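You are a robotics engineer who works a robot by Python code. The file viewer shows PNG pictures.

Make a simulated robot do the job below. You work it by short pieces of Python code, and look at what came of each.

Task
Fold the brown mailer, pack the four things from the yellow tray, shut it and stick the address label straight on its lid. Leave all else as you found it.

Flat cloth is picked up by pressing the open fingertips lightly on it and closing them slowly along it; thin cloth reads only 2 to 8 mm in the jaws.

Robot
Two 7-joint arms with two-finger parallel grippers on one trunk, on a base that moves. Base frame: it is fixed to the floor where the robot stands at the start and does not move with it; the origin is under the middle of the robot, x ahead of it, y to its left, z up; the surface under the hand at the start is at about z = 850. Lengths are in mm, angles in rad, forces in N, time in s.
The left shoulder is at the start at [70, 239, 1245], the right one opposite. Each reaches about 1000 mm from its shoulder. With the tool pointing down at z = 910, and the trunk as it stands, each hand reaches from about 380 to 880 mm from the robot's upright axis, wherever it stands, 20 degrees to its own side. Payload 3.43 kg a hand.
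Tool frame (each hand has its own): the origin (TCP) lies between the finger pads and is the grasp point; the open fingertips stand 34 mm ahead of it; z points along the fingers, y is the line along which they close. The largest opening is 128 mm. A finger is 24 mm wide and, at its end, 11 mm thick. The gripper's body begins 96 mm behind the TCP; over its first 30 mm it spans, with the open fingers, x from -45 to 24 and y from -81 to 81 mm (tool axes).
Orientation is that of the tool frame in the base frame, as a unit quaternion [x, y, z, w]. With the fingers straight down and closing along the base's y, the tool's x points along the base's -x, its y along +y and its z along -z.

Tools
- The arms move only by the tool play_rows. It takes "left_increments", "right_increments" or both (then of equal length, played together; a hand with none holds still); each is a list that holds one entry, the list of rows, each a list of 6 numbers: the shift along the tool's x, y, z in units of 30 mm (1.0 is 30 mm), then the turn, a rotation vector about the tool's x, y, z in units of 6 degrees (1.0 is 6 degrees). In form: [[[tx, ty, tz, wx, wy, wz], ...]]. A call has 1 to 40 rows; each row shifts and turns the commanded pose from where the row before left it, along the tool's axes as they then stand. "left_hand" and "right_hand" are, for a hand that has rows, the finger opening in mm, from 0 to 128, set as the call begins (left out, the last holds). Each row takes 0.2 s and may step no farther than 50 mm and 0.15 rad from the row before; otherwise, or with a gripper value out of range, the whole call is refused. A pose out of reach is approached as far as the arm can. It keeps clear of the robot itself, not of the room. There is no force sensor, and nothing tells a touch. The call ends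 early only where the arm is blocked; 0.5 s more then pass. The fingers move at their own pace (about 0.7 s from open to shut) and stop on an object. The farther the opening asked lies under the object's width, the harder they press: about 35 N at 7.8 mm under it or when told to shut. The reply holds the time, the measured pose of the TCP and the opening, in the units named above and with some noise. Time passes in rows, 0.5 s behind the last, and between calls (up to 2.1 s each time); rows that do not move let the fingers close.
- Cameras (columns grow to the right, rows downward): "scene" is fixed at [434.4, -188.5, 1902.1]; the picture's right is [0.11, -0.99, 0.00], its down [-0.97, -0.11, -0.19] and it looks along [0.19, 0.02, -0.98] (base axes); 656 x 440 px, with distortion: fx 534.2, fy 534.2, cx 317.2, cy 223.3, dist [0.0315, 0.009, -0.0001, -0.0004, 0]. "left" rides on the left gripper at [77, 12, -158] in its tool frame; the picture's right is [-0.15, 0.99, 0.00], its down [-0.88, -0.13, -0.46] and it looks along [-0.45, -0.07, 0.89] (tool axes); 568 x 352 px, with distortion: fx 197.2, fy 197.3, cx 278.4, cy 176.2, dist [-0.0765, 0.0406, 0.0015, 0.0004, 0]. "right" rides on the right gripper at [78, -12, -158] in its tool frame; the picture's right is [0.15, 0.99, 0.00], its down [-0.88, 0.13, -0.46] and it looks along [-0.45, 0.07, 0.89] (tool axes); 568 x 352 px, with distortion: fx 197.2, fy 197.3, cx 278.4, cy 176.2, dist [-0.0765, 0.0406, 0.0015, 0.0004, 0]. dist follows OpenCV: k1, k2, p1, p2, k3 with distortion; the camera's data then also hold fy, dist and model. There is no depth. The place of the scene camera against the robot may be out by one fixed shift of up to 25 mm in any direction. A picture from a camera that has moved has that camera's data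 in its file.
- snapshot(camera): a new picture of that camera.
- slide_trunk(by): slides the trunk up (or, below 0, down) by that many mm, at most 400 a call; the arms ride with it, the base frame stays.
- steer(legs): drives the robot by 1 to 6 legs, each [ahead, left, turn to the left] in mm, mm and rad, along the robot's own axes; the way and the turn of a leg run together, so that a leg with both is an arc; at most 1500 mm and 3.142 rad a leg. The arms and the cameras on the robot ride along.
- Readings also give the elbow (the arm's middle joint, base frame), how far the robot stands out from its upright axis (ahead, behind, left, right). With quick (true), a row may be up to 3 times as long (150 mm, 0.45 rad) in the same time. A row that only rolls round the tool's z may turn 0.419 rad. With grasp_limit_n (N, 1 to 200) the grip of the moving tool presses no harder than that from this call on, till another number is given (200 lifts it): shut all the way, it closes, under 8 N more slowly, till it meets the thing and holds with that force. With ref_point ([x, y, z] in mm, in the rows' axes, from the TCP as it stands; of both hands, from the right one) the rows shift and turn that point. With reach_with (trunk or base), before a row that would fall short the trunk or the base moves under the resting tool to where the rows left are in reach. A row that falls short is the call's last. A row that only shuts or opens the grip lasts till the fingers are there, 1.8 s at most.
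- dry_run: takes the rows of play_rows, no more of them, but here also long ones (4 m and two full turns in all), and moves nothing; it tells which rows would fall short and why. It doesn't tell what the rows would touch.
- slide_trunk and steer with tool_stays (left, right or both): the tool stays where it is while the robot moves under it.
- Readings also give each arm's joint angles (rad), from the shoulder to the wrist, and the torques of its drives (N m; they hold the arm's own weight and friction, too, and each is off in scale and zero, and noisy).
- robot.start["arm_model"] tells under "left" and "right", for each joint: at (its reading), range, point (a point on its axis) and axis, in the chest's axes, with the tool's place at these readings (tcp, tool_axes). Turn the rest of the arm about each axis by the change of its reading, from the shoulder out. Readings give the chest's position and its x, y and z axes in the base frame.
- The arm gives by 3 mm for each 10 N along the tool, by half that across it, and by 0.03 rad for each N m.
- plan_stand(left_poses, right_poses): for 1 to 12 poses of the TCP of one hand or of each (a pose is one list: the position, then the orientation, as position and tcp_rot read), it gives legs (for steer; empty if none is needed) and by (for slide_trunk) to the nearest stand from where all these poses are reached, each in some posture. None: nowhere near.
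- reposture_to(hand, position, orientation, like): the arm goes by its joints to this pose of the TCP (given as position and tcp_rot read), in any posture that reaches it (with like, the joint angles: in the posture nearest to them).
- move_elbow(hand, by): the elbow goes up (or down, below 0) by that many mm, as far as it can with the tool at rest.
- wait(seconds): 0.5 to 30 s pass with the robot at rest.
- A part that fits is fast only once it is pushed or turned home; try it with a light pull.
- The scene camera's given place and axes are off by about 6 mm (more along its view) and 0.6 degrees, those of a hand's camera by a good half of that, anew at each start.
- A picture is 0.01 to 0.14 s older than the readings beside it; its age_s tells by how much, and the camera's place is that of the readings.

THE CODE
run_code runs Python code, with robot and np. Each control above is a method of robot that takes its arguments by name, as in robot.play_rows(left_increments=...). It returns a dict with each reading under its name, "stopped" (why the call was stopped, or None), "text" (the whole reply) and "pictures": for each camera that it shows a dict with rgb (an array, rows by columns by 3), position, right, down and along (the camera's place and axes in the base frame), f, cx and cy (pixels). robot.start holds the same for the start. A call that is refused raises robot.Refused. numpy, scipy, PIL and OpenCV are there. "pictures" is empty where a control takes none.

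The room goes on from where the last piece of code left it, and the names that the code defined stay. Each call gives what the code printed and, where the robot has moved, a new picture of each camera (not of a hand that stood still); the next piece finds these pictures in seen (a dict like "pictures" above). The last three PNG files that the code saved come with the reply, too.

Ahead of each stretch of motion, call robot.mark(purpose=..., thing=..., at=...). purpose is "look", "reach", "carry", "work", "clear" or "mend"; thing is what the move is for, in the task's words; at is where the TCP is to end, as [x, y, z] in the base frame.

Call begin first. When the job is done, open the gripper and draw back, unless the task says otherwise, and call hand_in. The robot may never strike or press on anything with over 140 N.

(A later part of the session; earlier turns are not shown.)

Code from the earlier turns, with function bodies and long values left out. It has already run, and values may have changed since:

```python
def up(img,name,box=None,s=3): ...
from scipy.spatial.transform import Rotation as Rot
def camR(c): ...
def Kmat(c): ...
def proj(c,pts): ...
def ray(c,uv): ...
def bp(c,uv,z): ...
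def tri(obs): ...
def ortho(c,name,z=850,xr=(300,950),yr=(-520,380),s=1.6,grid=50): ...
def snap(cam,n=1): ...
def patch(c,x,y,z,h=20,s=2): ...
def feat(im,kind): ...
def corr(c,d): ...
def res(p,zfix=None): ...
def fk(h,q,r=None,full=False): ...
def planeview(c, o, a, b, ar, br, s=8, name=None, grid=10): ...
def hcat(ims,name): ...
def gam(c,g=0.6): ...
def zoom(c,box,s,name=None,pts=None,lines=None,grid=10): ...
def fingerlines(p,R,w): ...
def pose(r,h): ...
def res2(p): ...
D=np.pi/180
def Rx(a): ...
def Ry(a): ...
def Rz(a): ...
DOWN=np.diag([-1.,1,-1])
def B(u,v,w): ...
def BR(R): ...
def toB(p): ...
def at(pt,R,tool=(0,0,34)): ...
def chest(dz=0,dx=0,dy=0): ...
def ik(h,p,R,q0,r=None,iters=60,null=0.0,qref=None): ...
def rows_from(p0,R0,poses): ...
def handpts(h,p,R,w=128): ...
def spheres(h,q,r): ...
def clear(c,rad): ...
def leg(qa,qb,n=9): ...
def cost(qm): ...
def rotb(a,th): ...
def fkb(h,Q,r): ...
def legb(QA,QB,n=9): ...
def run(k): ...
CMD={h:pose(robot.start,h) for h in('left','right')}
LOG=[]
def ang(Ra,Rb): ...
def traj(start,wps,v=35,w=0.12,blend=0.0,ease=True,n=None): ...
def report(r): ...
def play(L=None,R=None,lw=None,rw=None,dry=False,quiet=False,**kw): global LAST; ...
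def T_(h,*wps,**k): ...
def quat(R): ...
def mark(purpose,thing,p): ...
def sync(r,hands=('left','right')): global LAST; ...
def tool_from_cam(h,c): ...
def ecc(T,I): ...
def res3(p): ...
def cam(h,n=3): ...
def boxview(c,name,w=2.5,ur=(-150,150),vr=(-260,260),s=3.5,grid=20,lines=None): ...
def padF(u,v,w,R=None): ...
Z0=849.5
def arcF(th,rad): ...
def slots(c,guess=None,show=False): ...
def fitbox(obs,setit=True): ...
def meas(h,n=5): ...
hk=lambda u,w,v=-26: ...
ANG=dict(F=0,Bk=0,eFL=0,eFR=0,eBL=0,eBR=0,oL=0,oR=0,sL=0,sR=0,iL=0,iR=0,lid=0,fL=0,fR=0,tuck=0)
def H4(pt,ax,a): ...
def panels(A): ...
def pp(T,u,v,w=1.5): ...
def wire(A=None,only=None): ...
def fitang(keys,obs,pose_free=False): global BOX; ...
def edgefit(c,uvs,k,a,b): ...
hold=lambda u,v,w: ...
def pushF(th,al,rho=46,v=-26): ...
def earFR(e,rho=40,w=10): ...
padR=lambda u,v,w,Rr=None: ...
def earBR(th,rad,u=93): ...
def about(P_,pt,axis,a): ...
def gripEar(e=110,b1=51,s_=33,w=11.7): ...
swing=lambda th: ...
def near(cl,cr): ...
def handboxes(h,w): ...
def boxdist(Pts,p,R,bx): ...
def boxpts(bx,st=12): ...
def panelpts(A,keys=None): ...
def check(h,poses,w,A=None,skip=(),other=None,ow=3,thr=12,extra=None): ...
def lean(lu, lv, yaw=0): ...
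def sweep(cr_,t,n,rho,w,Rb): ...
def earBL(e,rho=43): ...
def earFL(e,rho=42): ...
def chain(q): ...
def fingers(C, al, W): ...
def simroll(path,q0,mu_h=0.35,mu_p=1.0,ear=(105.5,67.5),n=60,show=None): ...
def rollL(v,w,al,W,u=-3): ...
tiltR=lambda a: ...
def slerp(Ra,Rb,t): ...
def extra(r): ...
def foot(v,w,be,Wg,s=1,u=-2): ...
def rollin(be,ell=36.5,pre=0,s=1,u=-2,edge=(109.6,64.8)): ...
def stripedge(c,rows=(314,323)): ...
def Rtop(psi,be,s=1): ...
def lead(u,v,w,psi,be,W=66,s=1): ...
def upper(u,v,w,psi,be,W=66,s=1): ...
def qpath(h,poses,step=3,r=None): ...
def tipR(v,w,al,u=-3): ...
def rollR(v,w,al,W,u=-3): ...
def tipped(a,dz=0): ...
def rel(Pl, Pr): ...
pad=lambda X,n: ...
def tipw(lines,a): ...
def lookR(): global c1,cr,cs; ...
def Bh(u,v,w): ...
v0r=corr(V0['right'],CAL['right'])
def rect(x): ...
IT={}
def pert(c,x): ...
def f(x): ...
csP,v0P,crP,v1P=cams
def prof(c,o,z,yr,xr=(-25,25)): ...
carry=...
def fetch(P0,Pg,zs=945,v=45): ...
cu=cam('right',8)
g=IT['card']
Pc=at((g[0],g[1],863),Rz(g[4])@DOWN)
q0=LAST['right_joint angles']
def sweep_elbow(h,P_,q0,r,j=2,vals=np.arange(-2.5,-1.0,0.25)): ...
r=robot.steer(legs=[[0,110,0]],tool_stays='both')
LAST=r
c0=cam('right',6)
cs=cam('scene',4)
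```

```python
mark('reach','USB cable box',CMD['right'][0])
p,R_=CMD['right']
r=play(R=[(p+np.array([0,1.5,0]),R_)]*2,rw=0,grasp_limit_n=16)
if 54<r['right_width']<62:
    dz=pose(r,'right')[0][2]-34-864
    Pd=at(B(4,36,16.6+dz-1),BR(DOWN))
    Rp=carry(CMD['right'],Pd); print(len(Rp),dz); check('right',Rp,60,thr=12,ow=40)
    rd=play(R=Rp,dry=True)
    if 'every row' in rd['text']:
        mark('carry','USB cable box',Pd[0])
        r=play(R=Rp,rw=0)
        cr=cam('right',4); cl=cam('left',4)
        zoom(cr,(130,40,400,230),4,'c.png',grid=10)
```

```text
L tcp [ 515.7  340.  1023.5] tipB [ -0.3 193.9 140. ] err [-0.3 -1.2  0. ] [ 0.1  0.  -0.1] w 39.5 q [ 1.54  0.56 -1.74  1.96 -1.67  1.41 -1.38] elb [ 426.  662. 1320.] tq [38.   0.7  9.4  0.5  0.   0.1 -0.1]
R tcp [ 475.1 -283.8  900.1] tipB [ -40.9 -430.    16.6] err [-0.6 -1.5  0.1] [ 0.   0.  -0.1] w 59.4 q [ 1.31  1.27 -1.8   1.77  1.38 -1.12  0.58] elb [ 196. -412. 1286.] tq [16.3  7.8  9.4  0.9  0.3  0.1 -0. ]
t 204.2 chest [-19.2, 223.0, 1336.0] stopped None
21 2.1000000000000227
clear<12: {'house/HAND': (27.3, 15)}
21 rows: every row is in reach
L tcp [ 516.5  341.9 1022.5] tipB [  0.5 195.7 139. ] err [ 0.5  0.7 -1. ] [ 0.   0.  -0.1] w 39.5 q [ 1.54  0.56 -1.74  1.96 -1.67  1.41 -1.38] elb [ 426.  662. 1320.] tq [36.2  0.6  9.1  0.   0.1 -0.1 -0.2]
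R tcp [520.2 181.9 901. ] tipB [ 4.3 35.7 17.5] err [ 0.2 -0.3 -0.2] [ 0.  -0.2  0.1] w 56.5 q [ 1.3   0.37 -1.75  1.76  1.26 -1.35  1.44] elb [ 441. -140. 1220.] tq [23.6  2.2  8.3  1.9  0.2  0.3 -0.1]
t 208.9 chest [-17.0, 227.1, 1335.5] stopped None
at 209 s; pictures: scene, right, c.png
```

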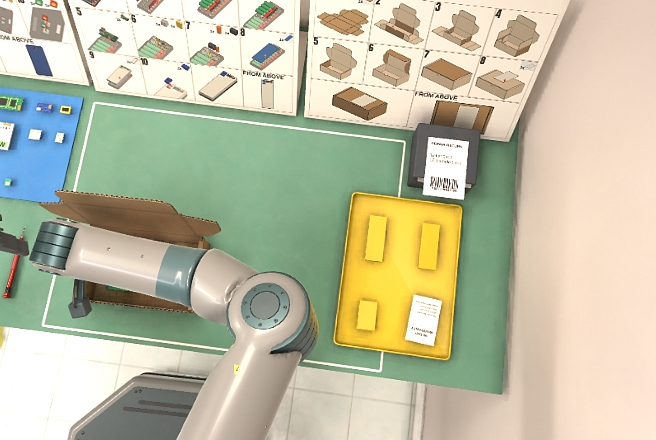

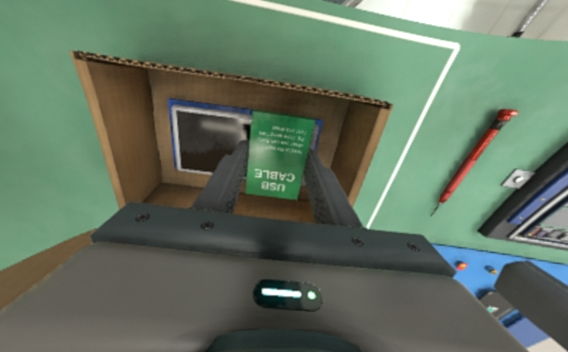

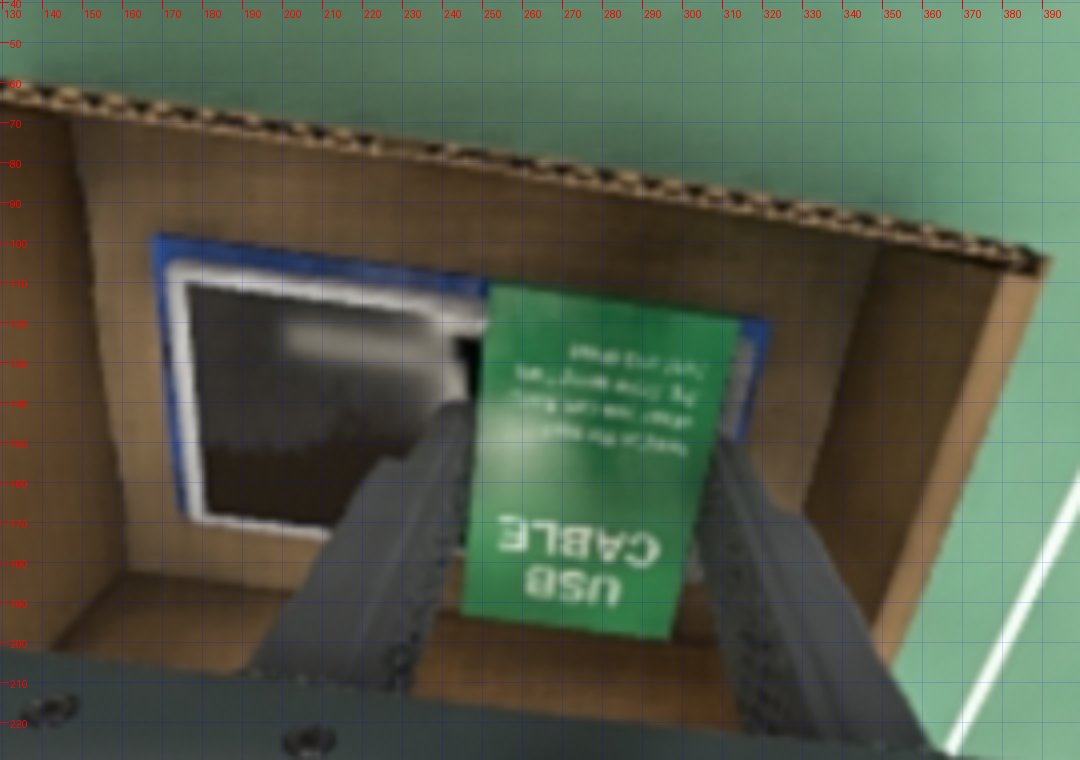

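```python
g=IT['card']; Pg=at((g[0]+0.5,g[1]+1.5,862.8),Rz(g[4])@DOWN)
Rp=fetch(CMD['right'],Pg); print(len(Rp)); check('right',Rp,70,thr=12,ow=40); qpath('right',Rp,4)
rd=play(R=Rp,dry=True)
if 'every row' in rd['text']:
    mark('reach','warranty card',Pg[0])
    r=play(R=Rp,rw=70); print(r['stands out'])
    cs=cam('scene',4);c0=cam('right',4); pr,Rr=meas('right'); print('tips',(pr+Rr[:,2]*34).round(1))
    zoom(c0,(180,60,400,230),5,'c.png',grid=10,lines=[list(rect(IT[k]))+[rect(IT[k])[0]] for k in ('card',)])
    zoom(cs,(40,170,260,330),4.5,'a.png',grid=10)
```

```text
22
clear<12: {}
0 [ 1.3   0.37 -1.75  1.74  1.27 -1.35  1.43] 0.0 [ 442. -136. 1221.]
4 [ 1.39  0.47 -1.7   1.88  1.35 -1.42  1.44] 0.0 [ 437. -178. 1262.]
8 [ 1.41  0.86 -1.73  2.02  1.35 -1.37  1.23] 0.0 [ 346. -317. 1283.]
12 [ 1.4   1.18 -1.74  1.92  1.4  -1.29  0.84] 0.0 [ 237. -396. 1298.]
16 [ 1.39  1.34 -1.75  1.61  1.51 -1.22  0.39] 0.0 [ 172. -422. 1307.]
20 [ 1.3   1.3  -1.78  1.5   1.53 -1.1   0.33] 0.0 [ 184. -417. 1291.]
21 [ 1.3   1.3  -1.78  1.49  1.53 -1.09  0.32] 0.0 [ 185. -417. 1290.]
22 rows: every row is in reach
L tcp [ 515.7  341.2 1023.9] tipB [ -0.3 195.1 140.4] err [-0.3  0.   0.4] [ 0.1  0.  -0.1] w 39.5 q [ 1.54  0.56 -1.74  1.96 -1.67  1.41 -1.38] elb [ 428.  662. 1322.] tq [37.2  0.2 10.   0.   0.1  0.  -0.4]
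R tcp [ 482.3 -391.   895.4] tipB [ -33.6 -537.4   11.9] err [-1.  -4.2 -1.4] [-0.4 -0.2  0.1] w 70.4 q [ 1.28  1.31 -1.76  1.51  1.51 -1.09  0.34] elb [ 180. -419. 1292.] tq [14.8  9.1  8.2  0.   0.2  0.2  0.1]
t 213.9 chest [-19.0, 223.0, 1337.4] stopped None
[587.0, 299.0, 509.0, 713.0]
tips [ 484.7 -389.8  862.2]
at 214 s; pictures: scene, right, c.png, a.png
```

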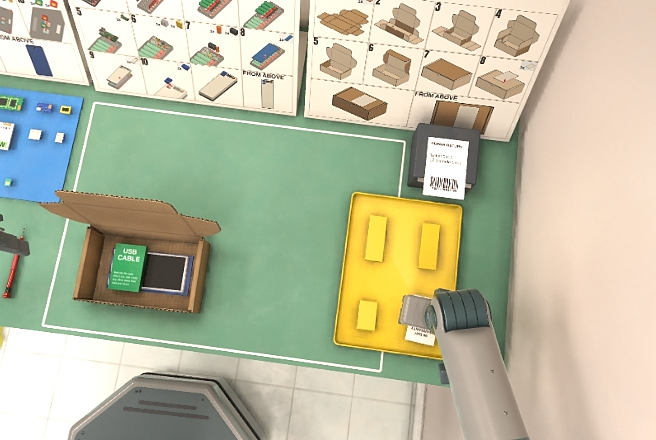

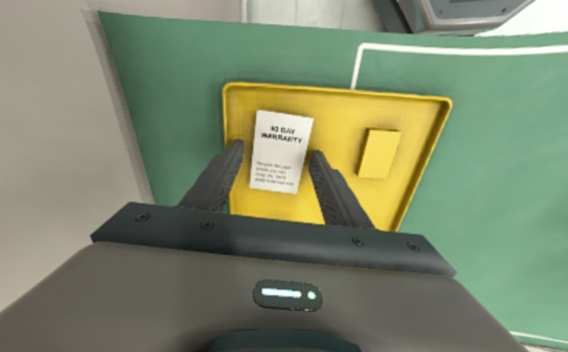

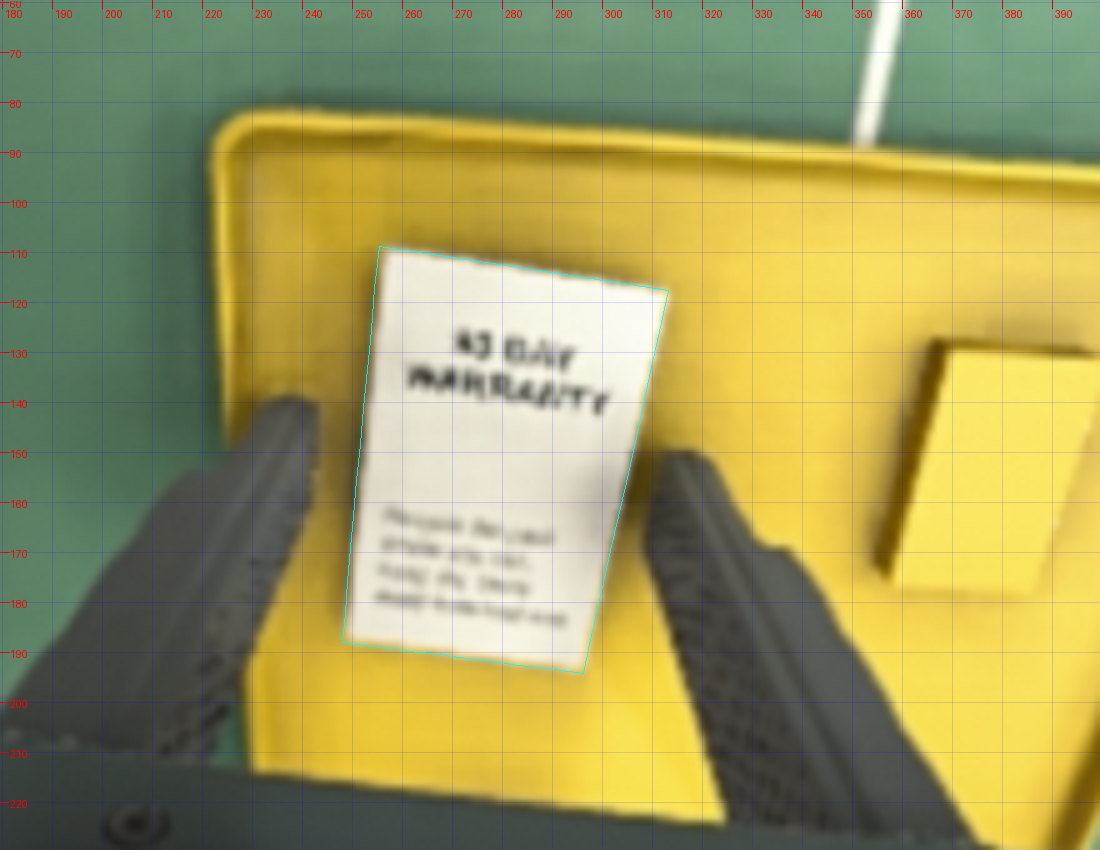

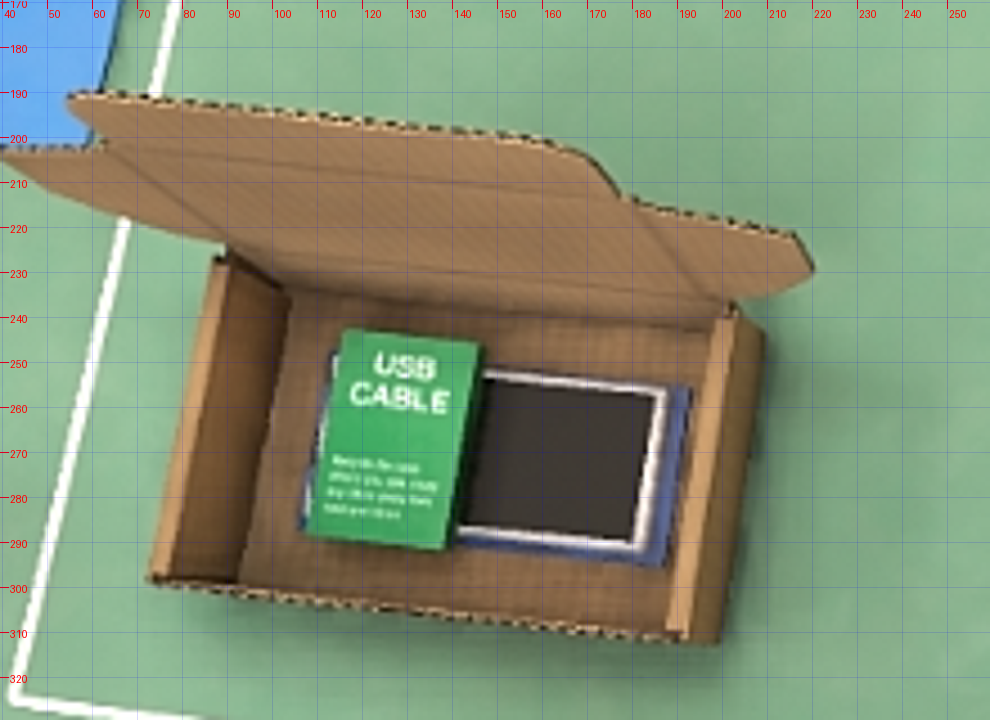

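```python
p,R_=CMD['right']
r=play(R=[(p+np.array([0,2.5,0.8]),R_)]*3,rw=0,grasp_limit_n=14)
if 50<r['right_width']<57:
    Pd=at(B(4,-43,16.3),BR(DOWN))
    Rp=carry(CMD['right'],Pd); print(len(Rp)); check('right',Rp,56,thr=12,ow=40)
    mark('carry','warranty card',Pd[0])
    r=play(R=Rp,rw=0)
    cr=cam('right',4); cl=cam('left',4)
    zoom(cr,(180,40,430,230),4,'c.png',grid=10)
```

```text
L tcp [ 515.4  341.3 1024. ] tipB [ -0.6 195.2 140.5] err [-0.6  0.1  0.5] [ 0.1  0.  -0.1] w 39.5 q [ 1.54  0.56 -1.74  1.96 -1.67  1.41 -1.38] elb [ 428.  662. 1322.] tq [37.2  0.8 10.1 -0.1  0.  -0.  -0.2]
R tcp [ 480.7 -385.9  896.6] tipB [ -35.  -532.1   13.1] err [-2.6 -1.6 -1. ] [-0.  -0.5  0. ] w 53.6 q [ 1.28  1.31 -1.76  1.52  1.51 -1.09  0.34] elb [ 178. -419. 1288.] tq [14.1  9.   8.4  0.2  0.3  0.2 -0. ]
t 215.4 chest [-19.3, 223.2, 1337.4] stopped None
22
clear<12: {}
L tcp [ 514.7  341.1 1024.1] tipB [ -1.3 194.9 140.6] err [-1.3 -0.1  0.6] [ 0.   0.  -0.1] w 39.5 q [ 1.54  0.56 -1.74  1.96 -1.67  1.41 -1.38] elb [ 424.  665. 1317.] tq [35.7  0.9  9.9 -0.   0.  -0.1 -0.4]
R tcp [518.2 101.1 900.3] tipB [  2.4 -45.1  16.8] err [-1.8 -2.1  0.5] [ 0.  -0.3 -0.1] w 53.1 q [ 1.31  0.55 -1.76  1.84  1.25 -1.32  1.36] elb [ 414. -206. 1231.] tq [22.1  3.2  7.8  1.6  0.   0.7 -0.1]
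t 220.1 chest [-20.0, 225.6, 1335.9] stopped None
at 220 s; pictures: scene, right, c.png
```

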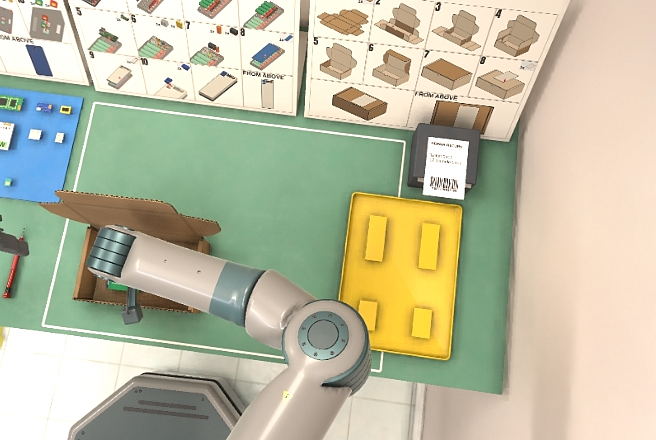

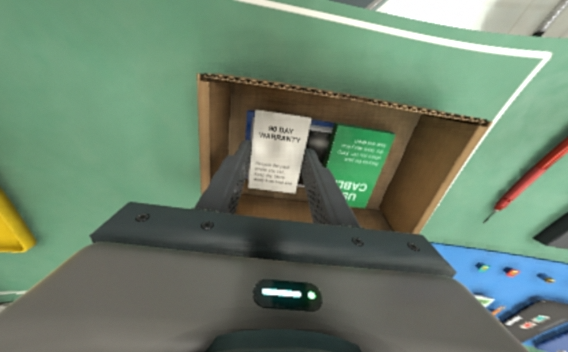

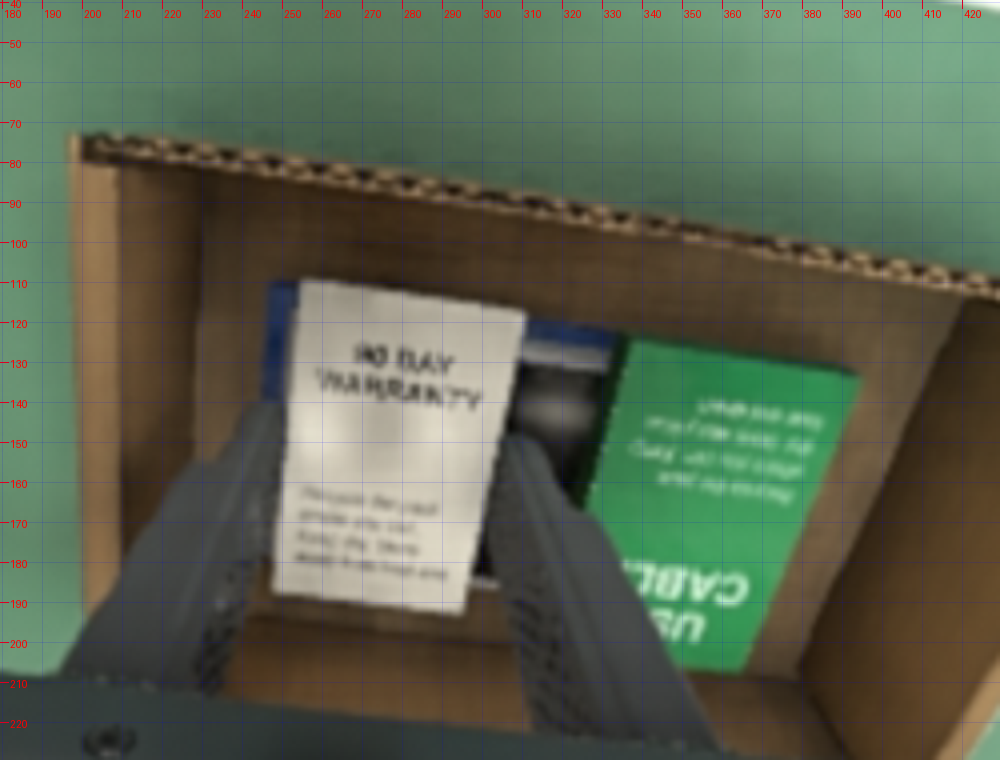

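```python
def lidframe(lid,Bk=None):
    Bk=ANG['Bk'] if Bk is None else Bk; a=(Bk+lid)*D
    return np.array([66.5+63*np.cos(Bk*D),0,1.5+63*np.sin(Bk*D)]),np.array([np.cos(a),0,np.sin(a)]),np.array([-np.sin(a),0,np.cos(a)])
def flap(s,f,lid,dd=84,e=26,out=0):
    H,d,n=lidframe(lid); ev=s*np.array([0,1,0])*np.cos(f*D)+n*np.sin(f*D)
    z=-d; x=ev if s<0 else -ev; R_=np.c_[x,np.cross(z,x),z]
    return at(B(*(H+dd*d+np.array([0,s*(97.5+out),0])+e*ev)),BR(R_))
ANG.update(Bk=84.5,lid=0)
HR=flap(-1,0,0,148); HL=flap(1,0,0,148)
p,R_=CMD['right']
Rp=[CMD['right']]+traj(CMD['right'],[(p+np.array([0,0,62]),R_,26),at(B(-8,-80,135),slerp(R_,HR[1],0.3)),at(B(22,-118,205),slerp(R_,HR[1],0.8)),HR],v=30,w=0.135,blend=0.7)
p,R_=CMD['left']
Lp=[CMD['left']]*3+traj(CMD['left'],[at(B(25,185,200),slerp(R_,HL[1],0.6)),HL],v=18,w=0.11,blend=0.7)
print(len(Rp),len(Lp)); check('right',Rp,62,thr=14,other=Lp[0],ow=40); check('left',Lp,40,thr=14,other=HR,ow=62)
def flapseq(s): return [flap(s,0,0,d_) for d_ in(130,110,95,84)]+[flap(s,f,0) for f in np.linspace(0,95,14)[1:]]+[flap(s,95,l) for l in np.linspace(0,52,9)[1:]]
SR,SL=flapseq(-1),flapseq(1)
qpath('right',Rp+SR,4); qpath('left',Lp+SL,4)
n=max(len(Rp),len(Lp))
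rd=play(L=(pad(Lp,n)+SL[3::2])[:40],R=(pad(Rp,n)+SR[3::2])[:40],dry=True)
```

```text
17 17
clear<14: {'tip+/base': (13.3, 0), 'tip-/base': (13.3, 0), 'fin-/eFR': (12.9, 0), 'fin-/eBR': (12.2, 0), 'fin-/sR': (9.7, 1), 'fin-/iR': (9.7, 1)}
clear<14: {}
0 [ 1.31  0.53 -1.76  1.81  1.26 -1.32  1.34] 0.0 [ 414. -204. 1230.]
4 [ 1.42  0.58 -1.72  1.9   1.38 -1.4   1.25] 0.0 [ 415. -221. 1274.]
8 [ 1.52  0.68 -1.69  1.95  1.52 -1.43  0.65] 0.0 [ 398. -257. 1314.]
12 [ 1.59  0.7  -1.66  1.87  1.63 -1.51  0.01] 0.0 [ 392. -267. 1340.]
16 [ 1.6   0.62 -1.64  1.59  1.68 -1.57 -0.6 ] 0.0 [ 412. -236. 1346.]
20 [ 1.52  0.62 -1.68  1.6   1.6  -1.49 -0.6 ] 0.0 [ 411. -237. 1313.]
24 [ 1.52  0.63 -1.68  1.65  1.6  -1.48 -0.05] 0.0 [ 408. -241. 1315.]
28 [ 1.53  0.63 -1.69  1.68  1.6  -1.48  0.5 ] 0.0 [ 409. -240. 1316.]
32 [ 1.53  0.61 -1.69  1.69  1.6  -1.48  1.04] 0.0 [ 414. -233. 1317.]
36 [ 1.52  0.71 -1.76  2.09  1.18 -1.36  1.53] 0.0 [ 389. -269. 1313.]
40 [ 1.34  0.73 -1.92  2.4   0.39 -1.54  1.92] 0.0 [ 373. -276. 1248.]
41 [ 1.27  0.72 -1.97  2.42  0.18 -1.61  1.97] 0.0 [ 368. -272. 1222.]
0 [ 1.53  0.55 -1.74  1.94 -1.67  1.41 -1.4 ] 0.0 [ 426.  662. 1317.]
4 [ 1.55  0.54 -1.73  1.92 -1.64  1.43 -1.29] 0.0 [ 428.  658. 1322.]
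8 [ 1.59  0.51 -1.69  1.84 -1.55  1.48 -0.93] 0.0 [ 434.  647. 1340.]
12 [ 1.61  0.43 -1.67  1.68 -1.47  1.52 -0.62] 0.0 [ 448.  612. 1351.]
16 [ 1.62  0.31 -1.67  1.46 -1.43  1.53 -0.42] 0.0 [ 462.  563. 1353.]
20 [ 1.54  0.31 -1.71  1.47 -1.5   1.46 -0.41] 0.0 [ 462.  563. 1317.]
24 [ 1.55  0.31 -1.72  1.52 -1.5   1.45  0.14] 0.0 [ 462.  566. 1321.]
28 [ 1.56  0.3  -1.73  1.54 -1.49  1.43  0.68] 0.0 [ 463.  561. 1325.]
32 [ 1.56  0.28 -1.75  1.54 -1.48  1.42  1.21] 0.0 [ 465.  551. 1328.]
36 [ 1.61  0.31 -1.86  1.93 -1.89  1.32  1.78] 0.0 [ 462.  566. 1344.]
40 [ 1.52  0.21 -2.07  2.22 -2.53  1.59  2.28] 0.0 [ 468.  526. 1300.]
41 [ 1.47  0.17 -2.14  2.24 -2.67  1.7   2.36] 0.0 [ 468.  508. 1278.]
28 rows: every row is in reach
at 220 s; pictures: scene
```

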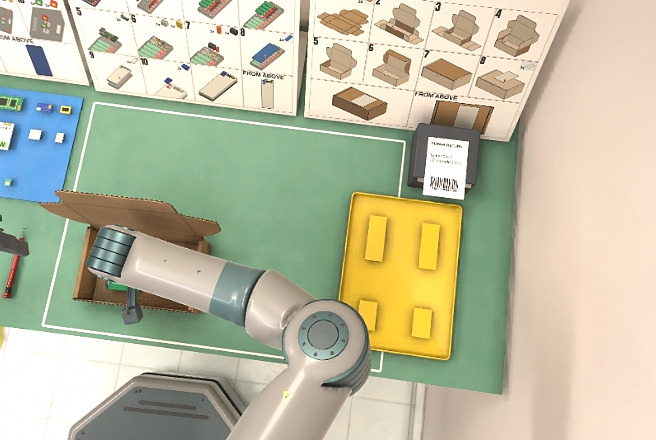

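```python
mark('reach','brown mailer: lid side flaps',flap(-1,0,0)[0])
r=play(L=Lp,R=Rp,lw=40,rw=62,grasp_limit_n=200)
cs=cam('scene',5);cr=cam('right',6);cl=cam('left',6)
Wf=wire(ANG,only=('fL','fR','tuck','lid','sL','sR','F'))
zoom(cr,(130,20,450,240),3.6,'c.png',grid=10,lines=Wf)
zoom(cl,(130,20,450,240),3.6,'b.png',grid=10,lines=Wf)
```

```text
L tcp [ 605.   269.1 1095.7] tipB [ 85.7 122.9 212.4] err [-1.  -0.6  0.8] [-0.1  0.1 -0.2] w 39.5 q [ 1.63  0.32 -1.66  1.5  -1.42  1.54 -0.4 ] elb [ 464.  566. 1351.] tq [43.7  0.5  9.3  0.2  0.2 -0.1 -0.3]
R tcp [ 604.5   22.2 1093.3] tipB [  85.4 -124.2  209.9] err [-1.5 -0.5 -1.6] [-0.3 -0.3 -0.1] w 62.2 q [ 1.62  0.64 -1.65  1.63  1.68 -1.57 -0.57] elb [ 412. -242. 1347.] tq [26.9  2.9 10.   0.2  0.3  0.2 -0.1]
t 224.4 chest [-17.0, 225.4, 1329.4] stopped None
at 224 s; pictures: scene, right, left, c.png, b.png
```

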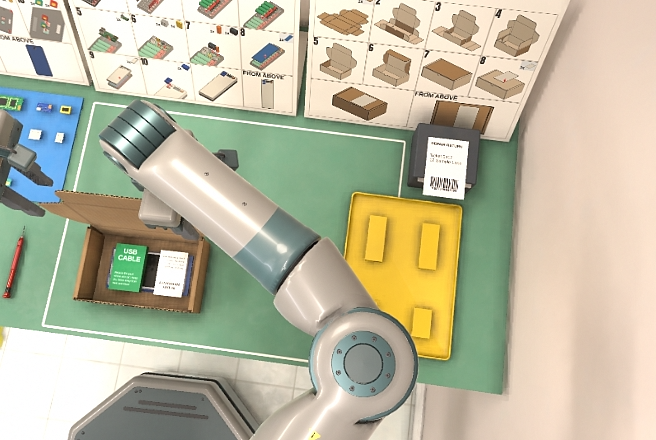

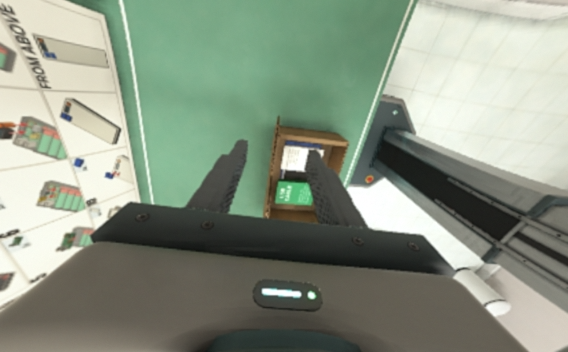

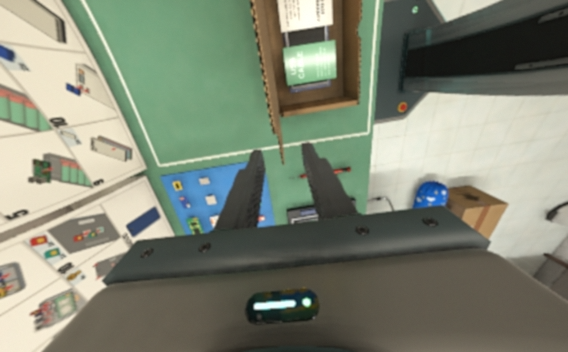

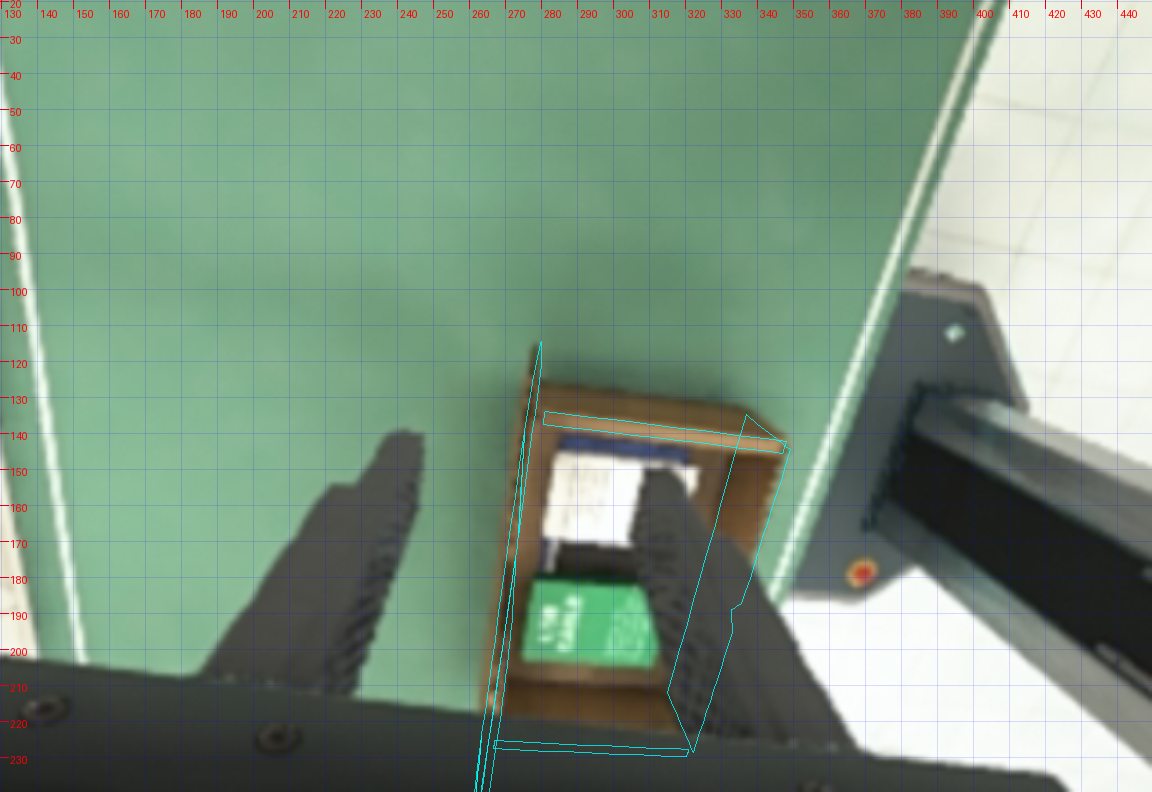

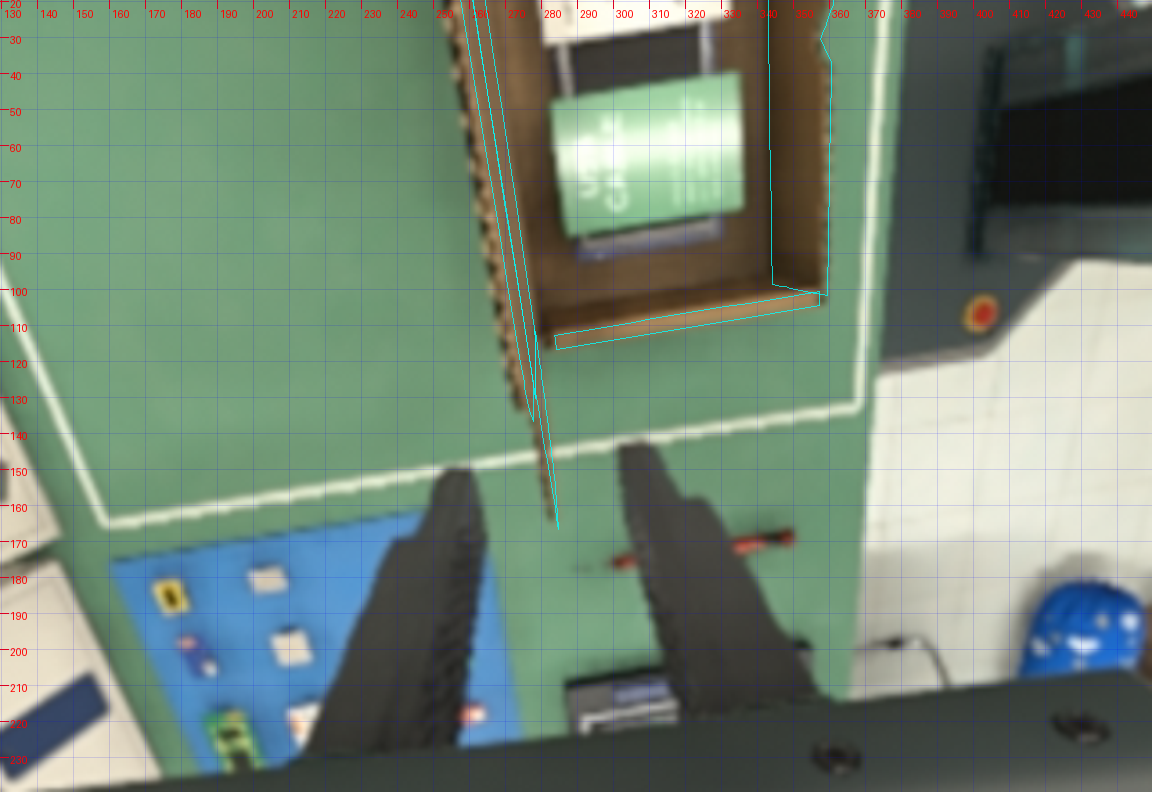

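```python
ANG['Bk']=84.0
r=play(L=T_('left',flap(1,0,0),v=18),R=T_('right',flap(-1,0,0),v=18),lw=40,rw=40)
def ease(a,b,n): t=np.arange(1,n+1)/n; return a+(b-a)*(0.7*(3*t*t-2*t**3)+0.3*t)
fs=ease(0,95,16)
mark('work','brown mailer: lid side flaps',flap(-1,95,0)[0])
r=play(L=[flap(1,0,0)]*2+[flap(1,f,0) for f in fs],R=[flap(-1,0,0)]*2+[flap(-1,f,0) for f in fs],lw=0,rw=0,grasp_limit_n=200)
ANG.update(fL=95,fR=95)
cs=cam('scene',5);cr=cam('right',6);cl=cam('left',6)
Wf=wire(ANG,only=('fL','fR','tuck','lid','sL','sR','F'))
zoom(cr,(180,40,480,240),3.8,'c.png',grid=10,lines=Wf)
zoom(cl,(200,20,500,240),3.8,'b.png',grid=10,lines=Wf)
```

```text
L tcp [ 600.7  269.  1029.9] tipB [ 81.2 122.8 146.6] err [-0.7 -0.7 -1.1] [ 0.  -0.2  0.2] w 39.5 q [ 1.54  0.31 -1.7   1.5  -1.5   1.47 -0.39] elb [ 465.  566. 1313.] tq [42.   0.2  9.4 -0.5  0.1  0.  -0.1]
R tcp [ 600.    19.8 1029.3] tipB [  80.6 -126.5  146. ] err [-1.4 -2.9 -1.7] [-0.2 -0.3  0. ] w 40.3 q [ 1.52  0.63 -1.67  1.63  1.6  -1.5  -0.57] elb [ 408. -242. 1310.] tq [26.8  2.7  9.6  0.5  0.3  0.2 -0. ]
t 226.0 chest [-16.8, 225.3, 1329.4] stopped None
L tcp [ 575.2  239.9 1032.3] tipB [ 55.8  93.6 149. ] err [-0.5 -1.5 -1.4] [-0.2 -0.3 -0.3] w 1.8 q [ 1.59  0.27 -1.75  1.56 -1.45  1.43  1.35] elb [ 466.  548. 1327.] tq [40.5  0.9  8.1 -1.   0.1  0.4 -0. ]
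R tcp [ 573.9   50.1 1031.8] tipB [ 54.4 -96.2 148.5] err [-1.8 -0.9 -1.9] [-0.1 -0.   0.3] w 2.0 q [ 1.57  0.61 -1.71  1.72  1.64 -1.48  1.18] elb [ 414. -234. 1318.] tq [26.4  3.5  9.8 -0.2  0.1 -0.4  0.2]
t 230.3 chest [-17.9, 224.1, 1322.9] stopped None
at 230 s; pictures: scene, right, left, c.png, b.png
```

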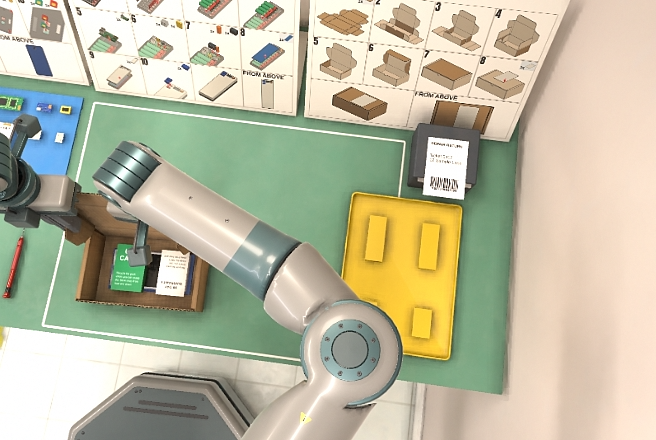

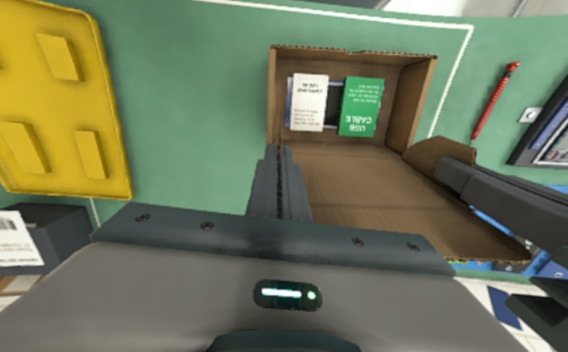

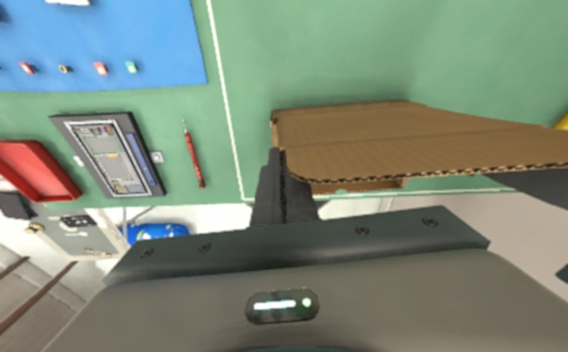

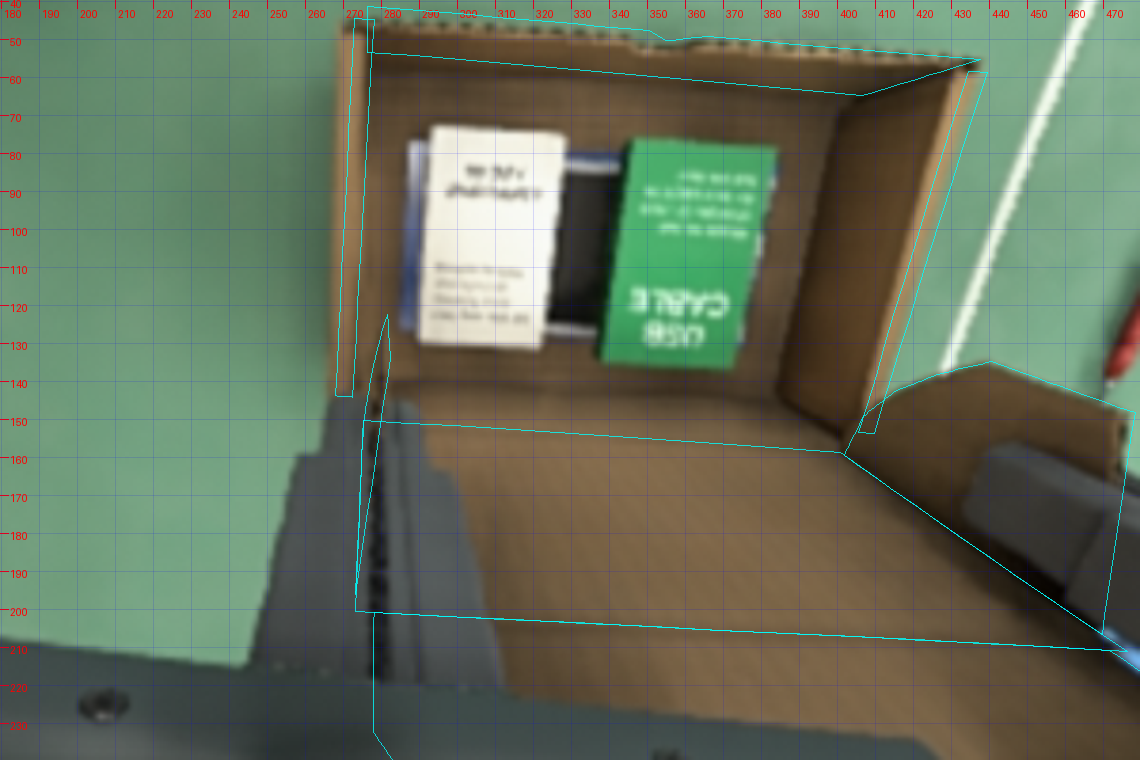

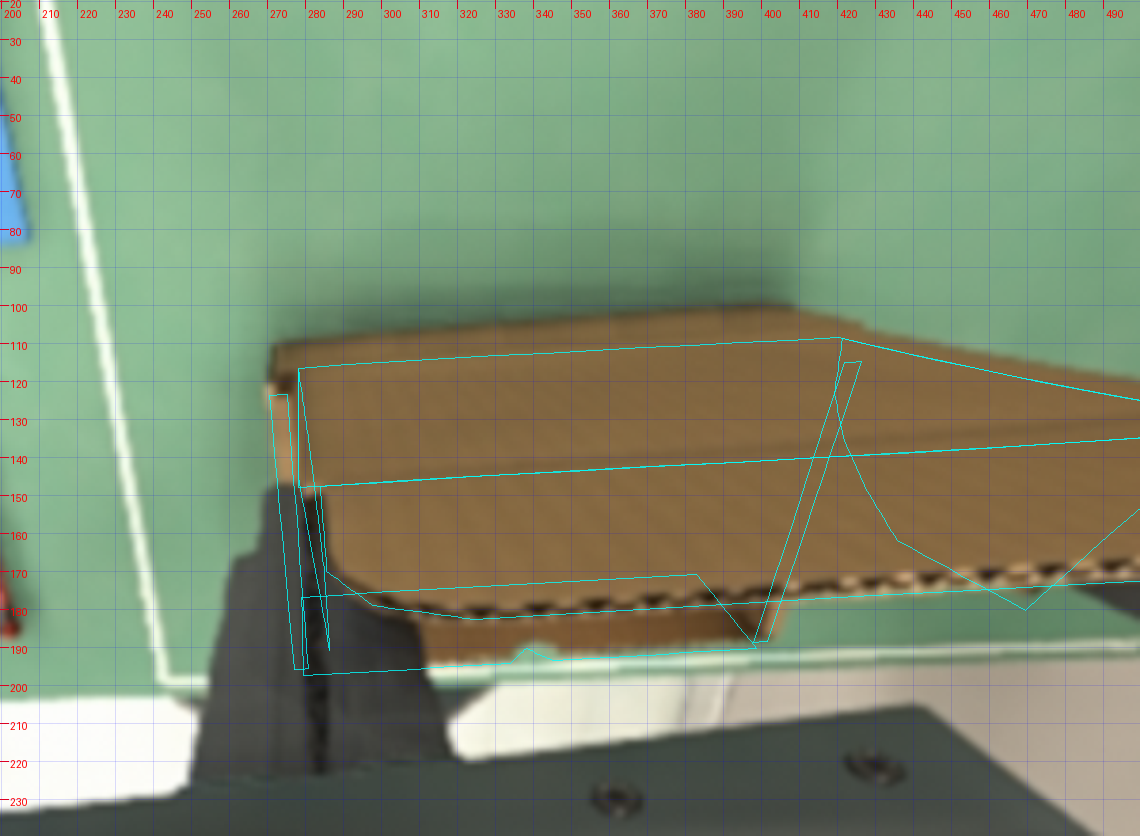

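```python
ls=ease(0,53,12)
def fl2(s,l): P_=flap(s,95,l); return (P_[0]+np.array([0,0,-1.5*l/53]),P_[1])
Lp=[fl2(1,l) for l in ls]; Rp=[fl2(-1,l) for l in ls]
rd=play(L=Lp,R=Rp,dry=True)
if 'every row' in rd['text']:
    mark('work','brown mailer: lid',Rp[-1][0])
    r=play(L=Lp,R=Rp,lw=0,rw=0)
    ANG.update(lid=53)
    cs=cam('scene',5);cr=cam('right',6);cl=cam('left',6)
    Wf=wire(ANG,only=('fL','fR','tuck','lid','sL','sR','F'))
    zoom(cr,(220,20,520,240),3.8,'c.png',grid=10,lines=Wf)
    zoom(cl,(200,20,500,240),3.8,'b.png',grid=10,lines=Wf)
    zoom(cs,(30,190,250,350),4.5,'a.png',grid=10,lines=Wf)
```

```text
12 rows: every row is in reach
L tcp [484.2 238.4 974.3] tipB [ -6.8  92.2 101.8] err [-0.9 -3.   0.6] [ 0.1 -0.4  0. ] w 1.8 q [ 1.48  0.16 -2.13  2.27 -2.67  1.75  2.37] elb [ 472.  504. 1271.] tq [28.8  2.6  4.7  1.8  1.5  0.6  0.1]
R tcp [483.8  49.3 969.7] tipB [ -7.  -96.9  97.4] err [-1.3 -1.7 -4. ] [-0.2 -0.8  0.2] w 2.0 q [ 1.27  0.71 -1.98  2.46  0.15 -1.66  1.98] elb [ 369. -272. 1210.] tq [18.9  7.5  6.4  3.8 -0.4 -1.2  0.2]
t 233.2 chest [-19.1, 224.8, 1322.2] stopped None
at 233 s; pictures: scene, right, left, c.png, b.png, a.png
```

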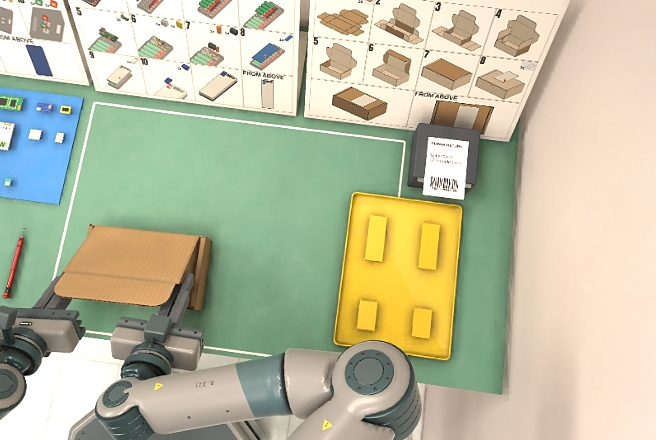

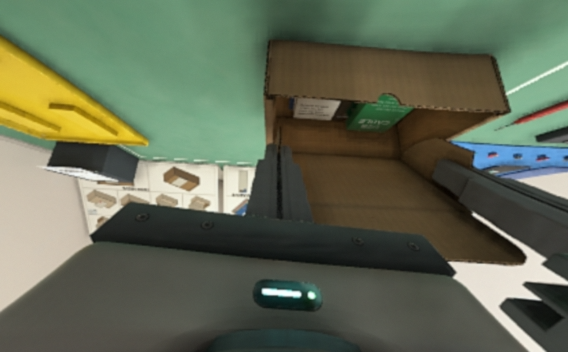

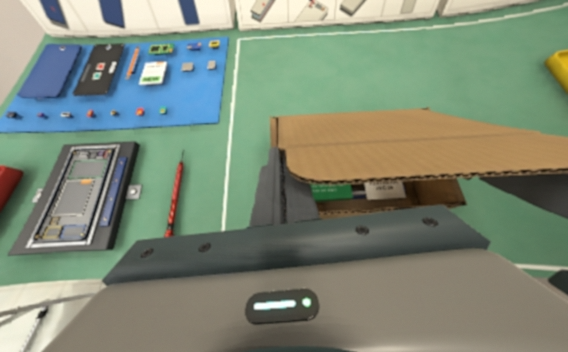

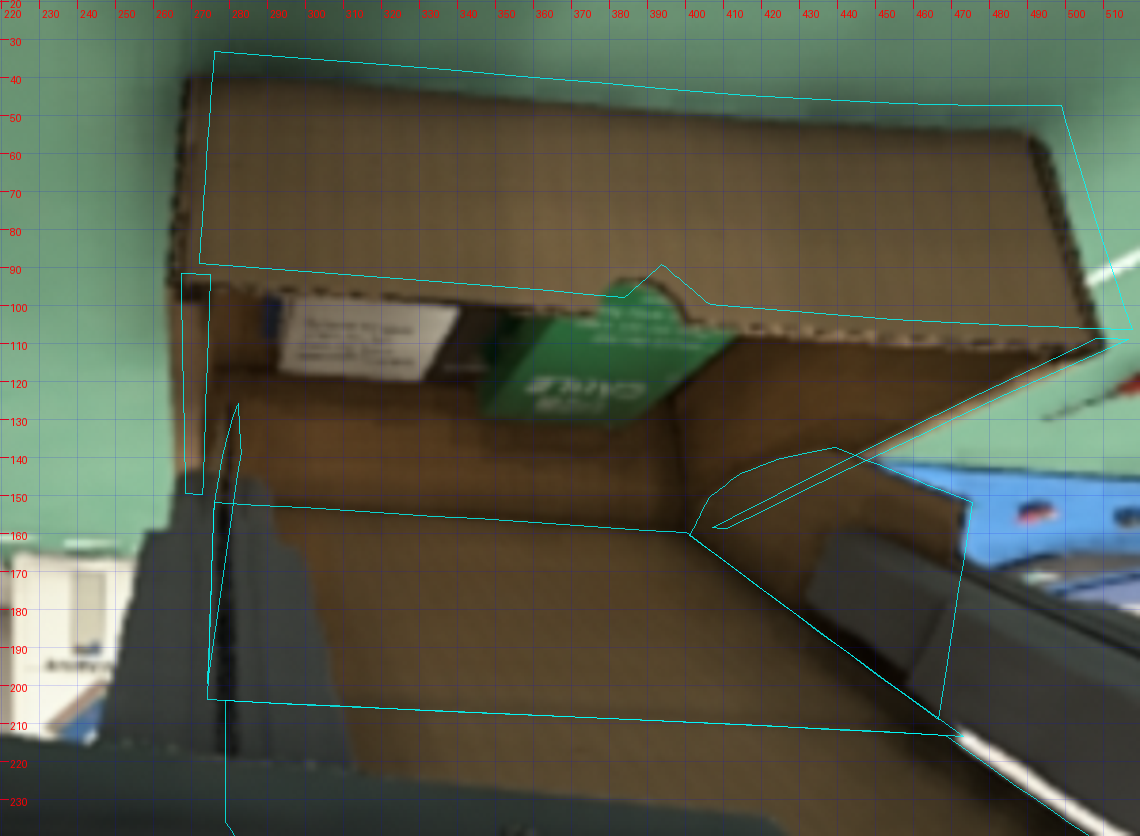

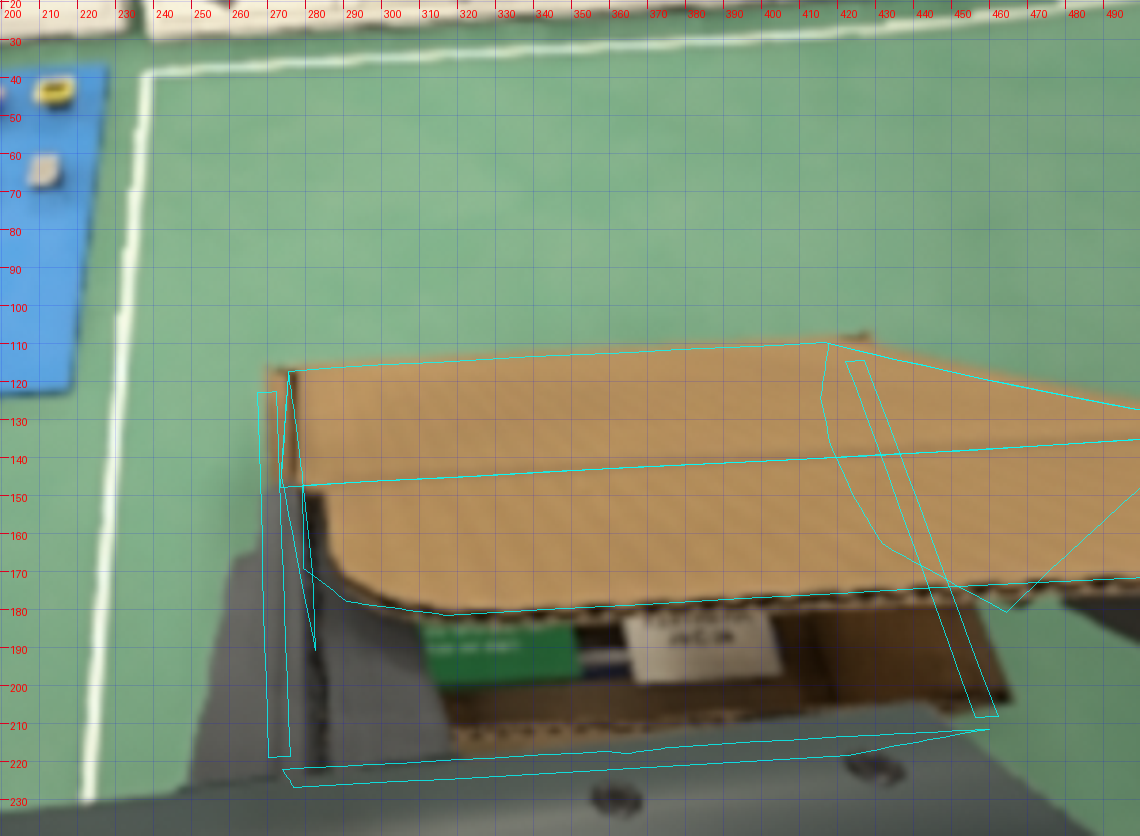

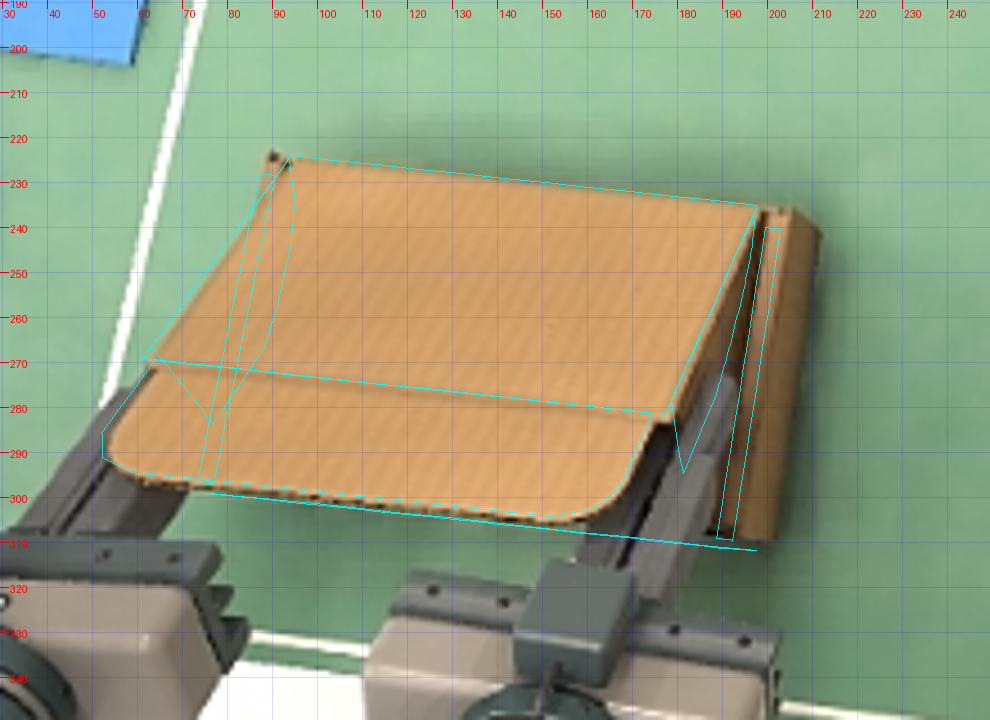

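```python
cs=cam('scene'); cl=cam('left'); cr=cam('right')
a=zoom(cs,(90,170,290,370),4.5,'s.png',lines=wire())
zoom(cl,(0,0,568,352),2,'l.png',lines=wire(),grid=50)
zoom(cr,(0,0,568,352),2,'r.png',lines=wire(),grid=50)
```

```text
at 233 s; pictures: s.png, l.png, r.png
```

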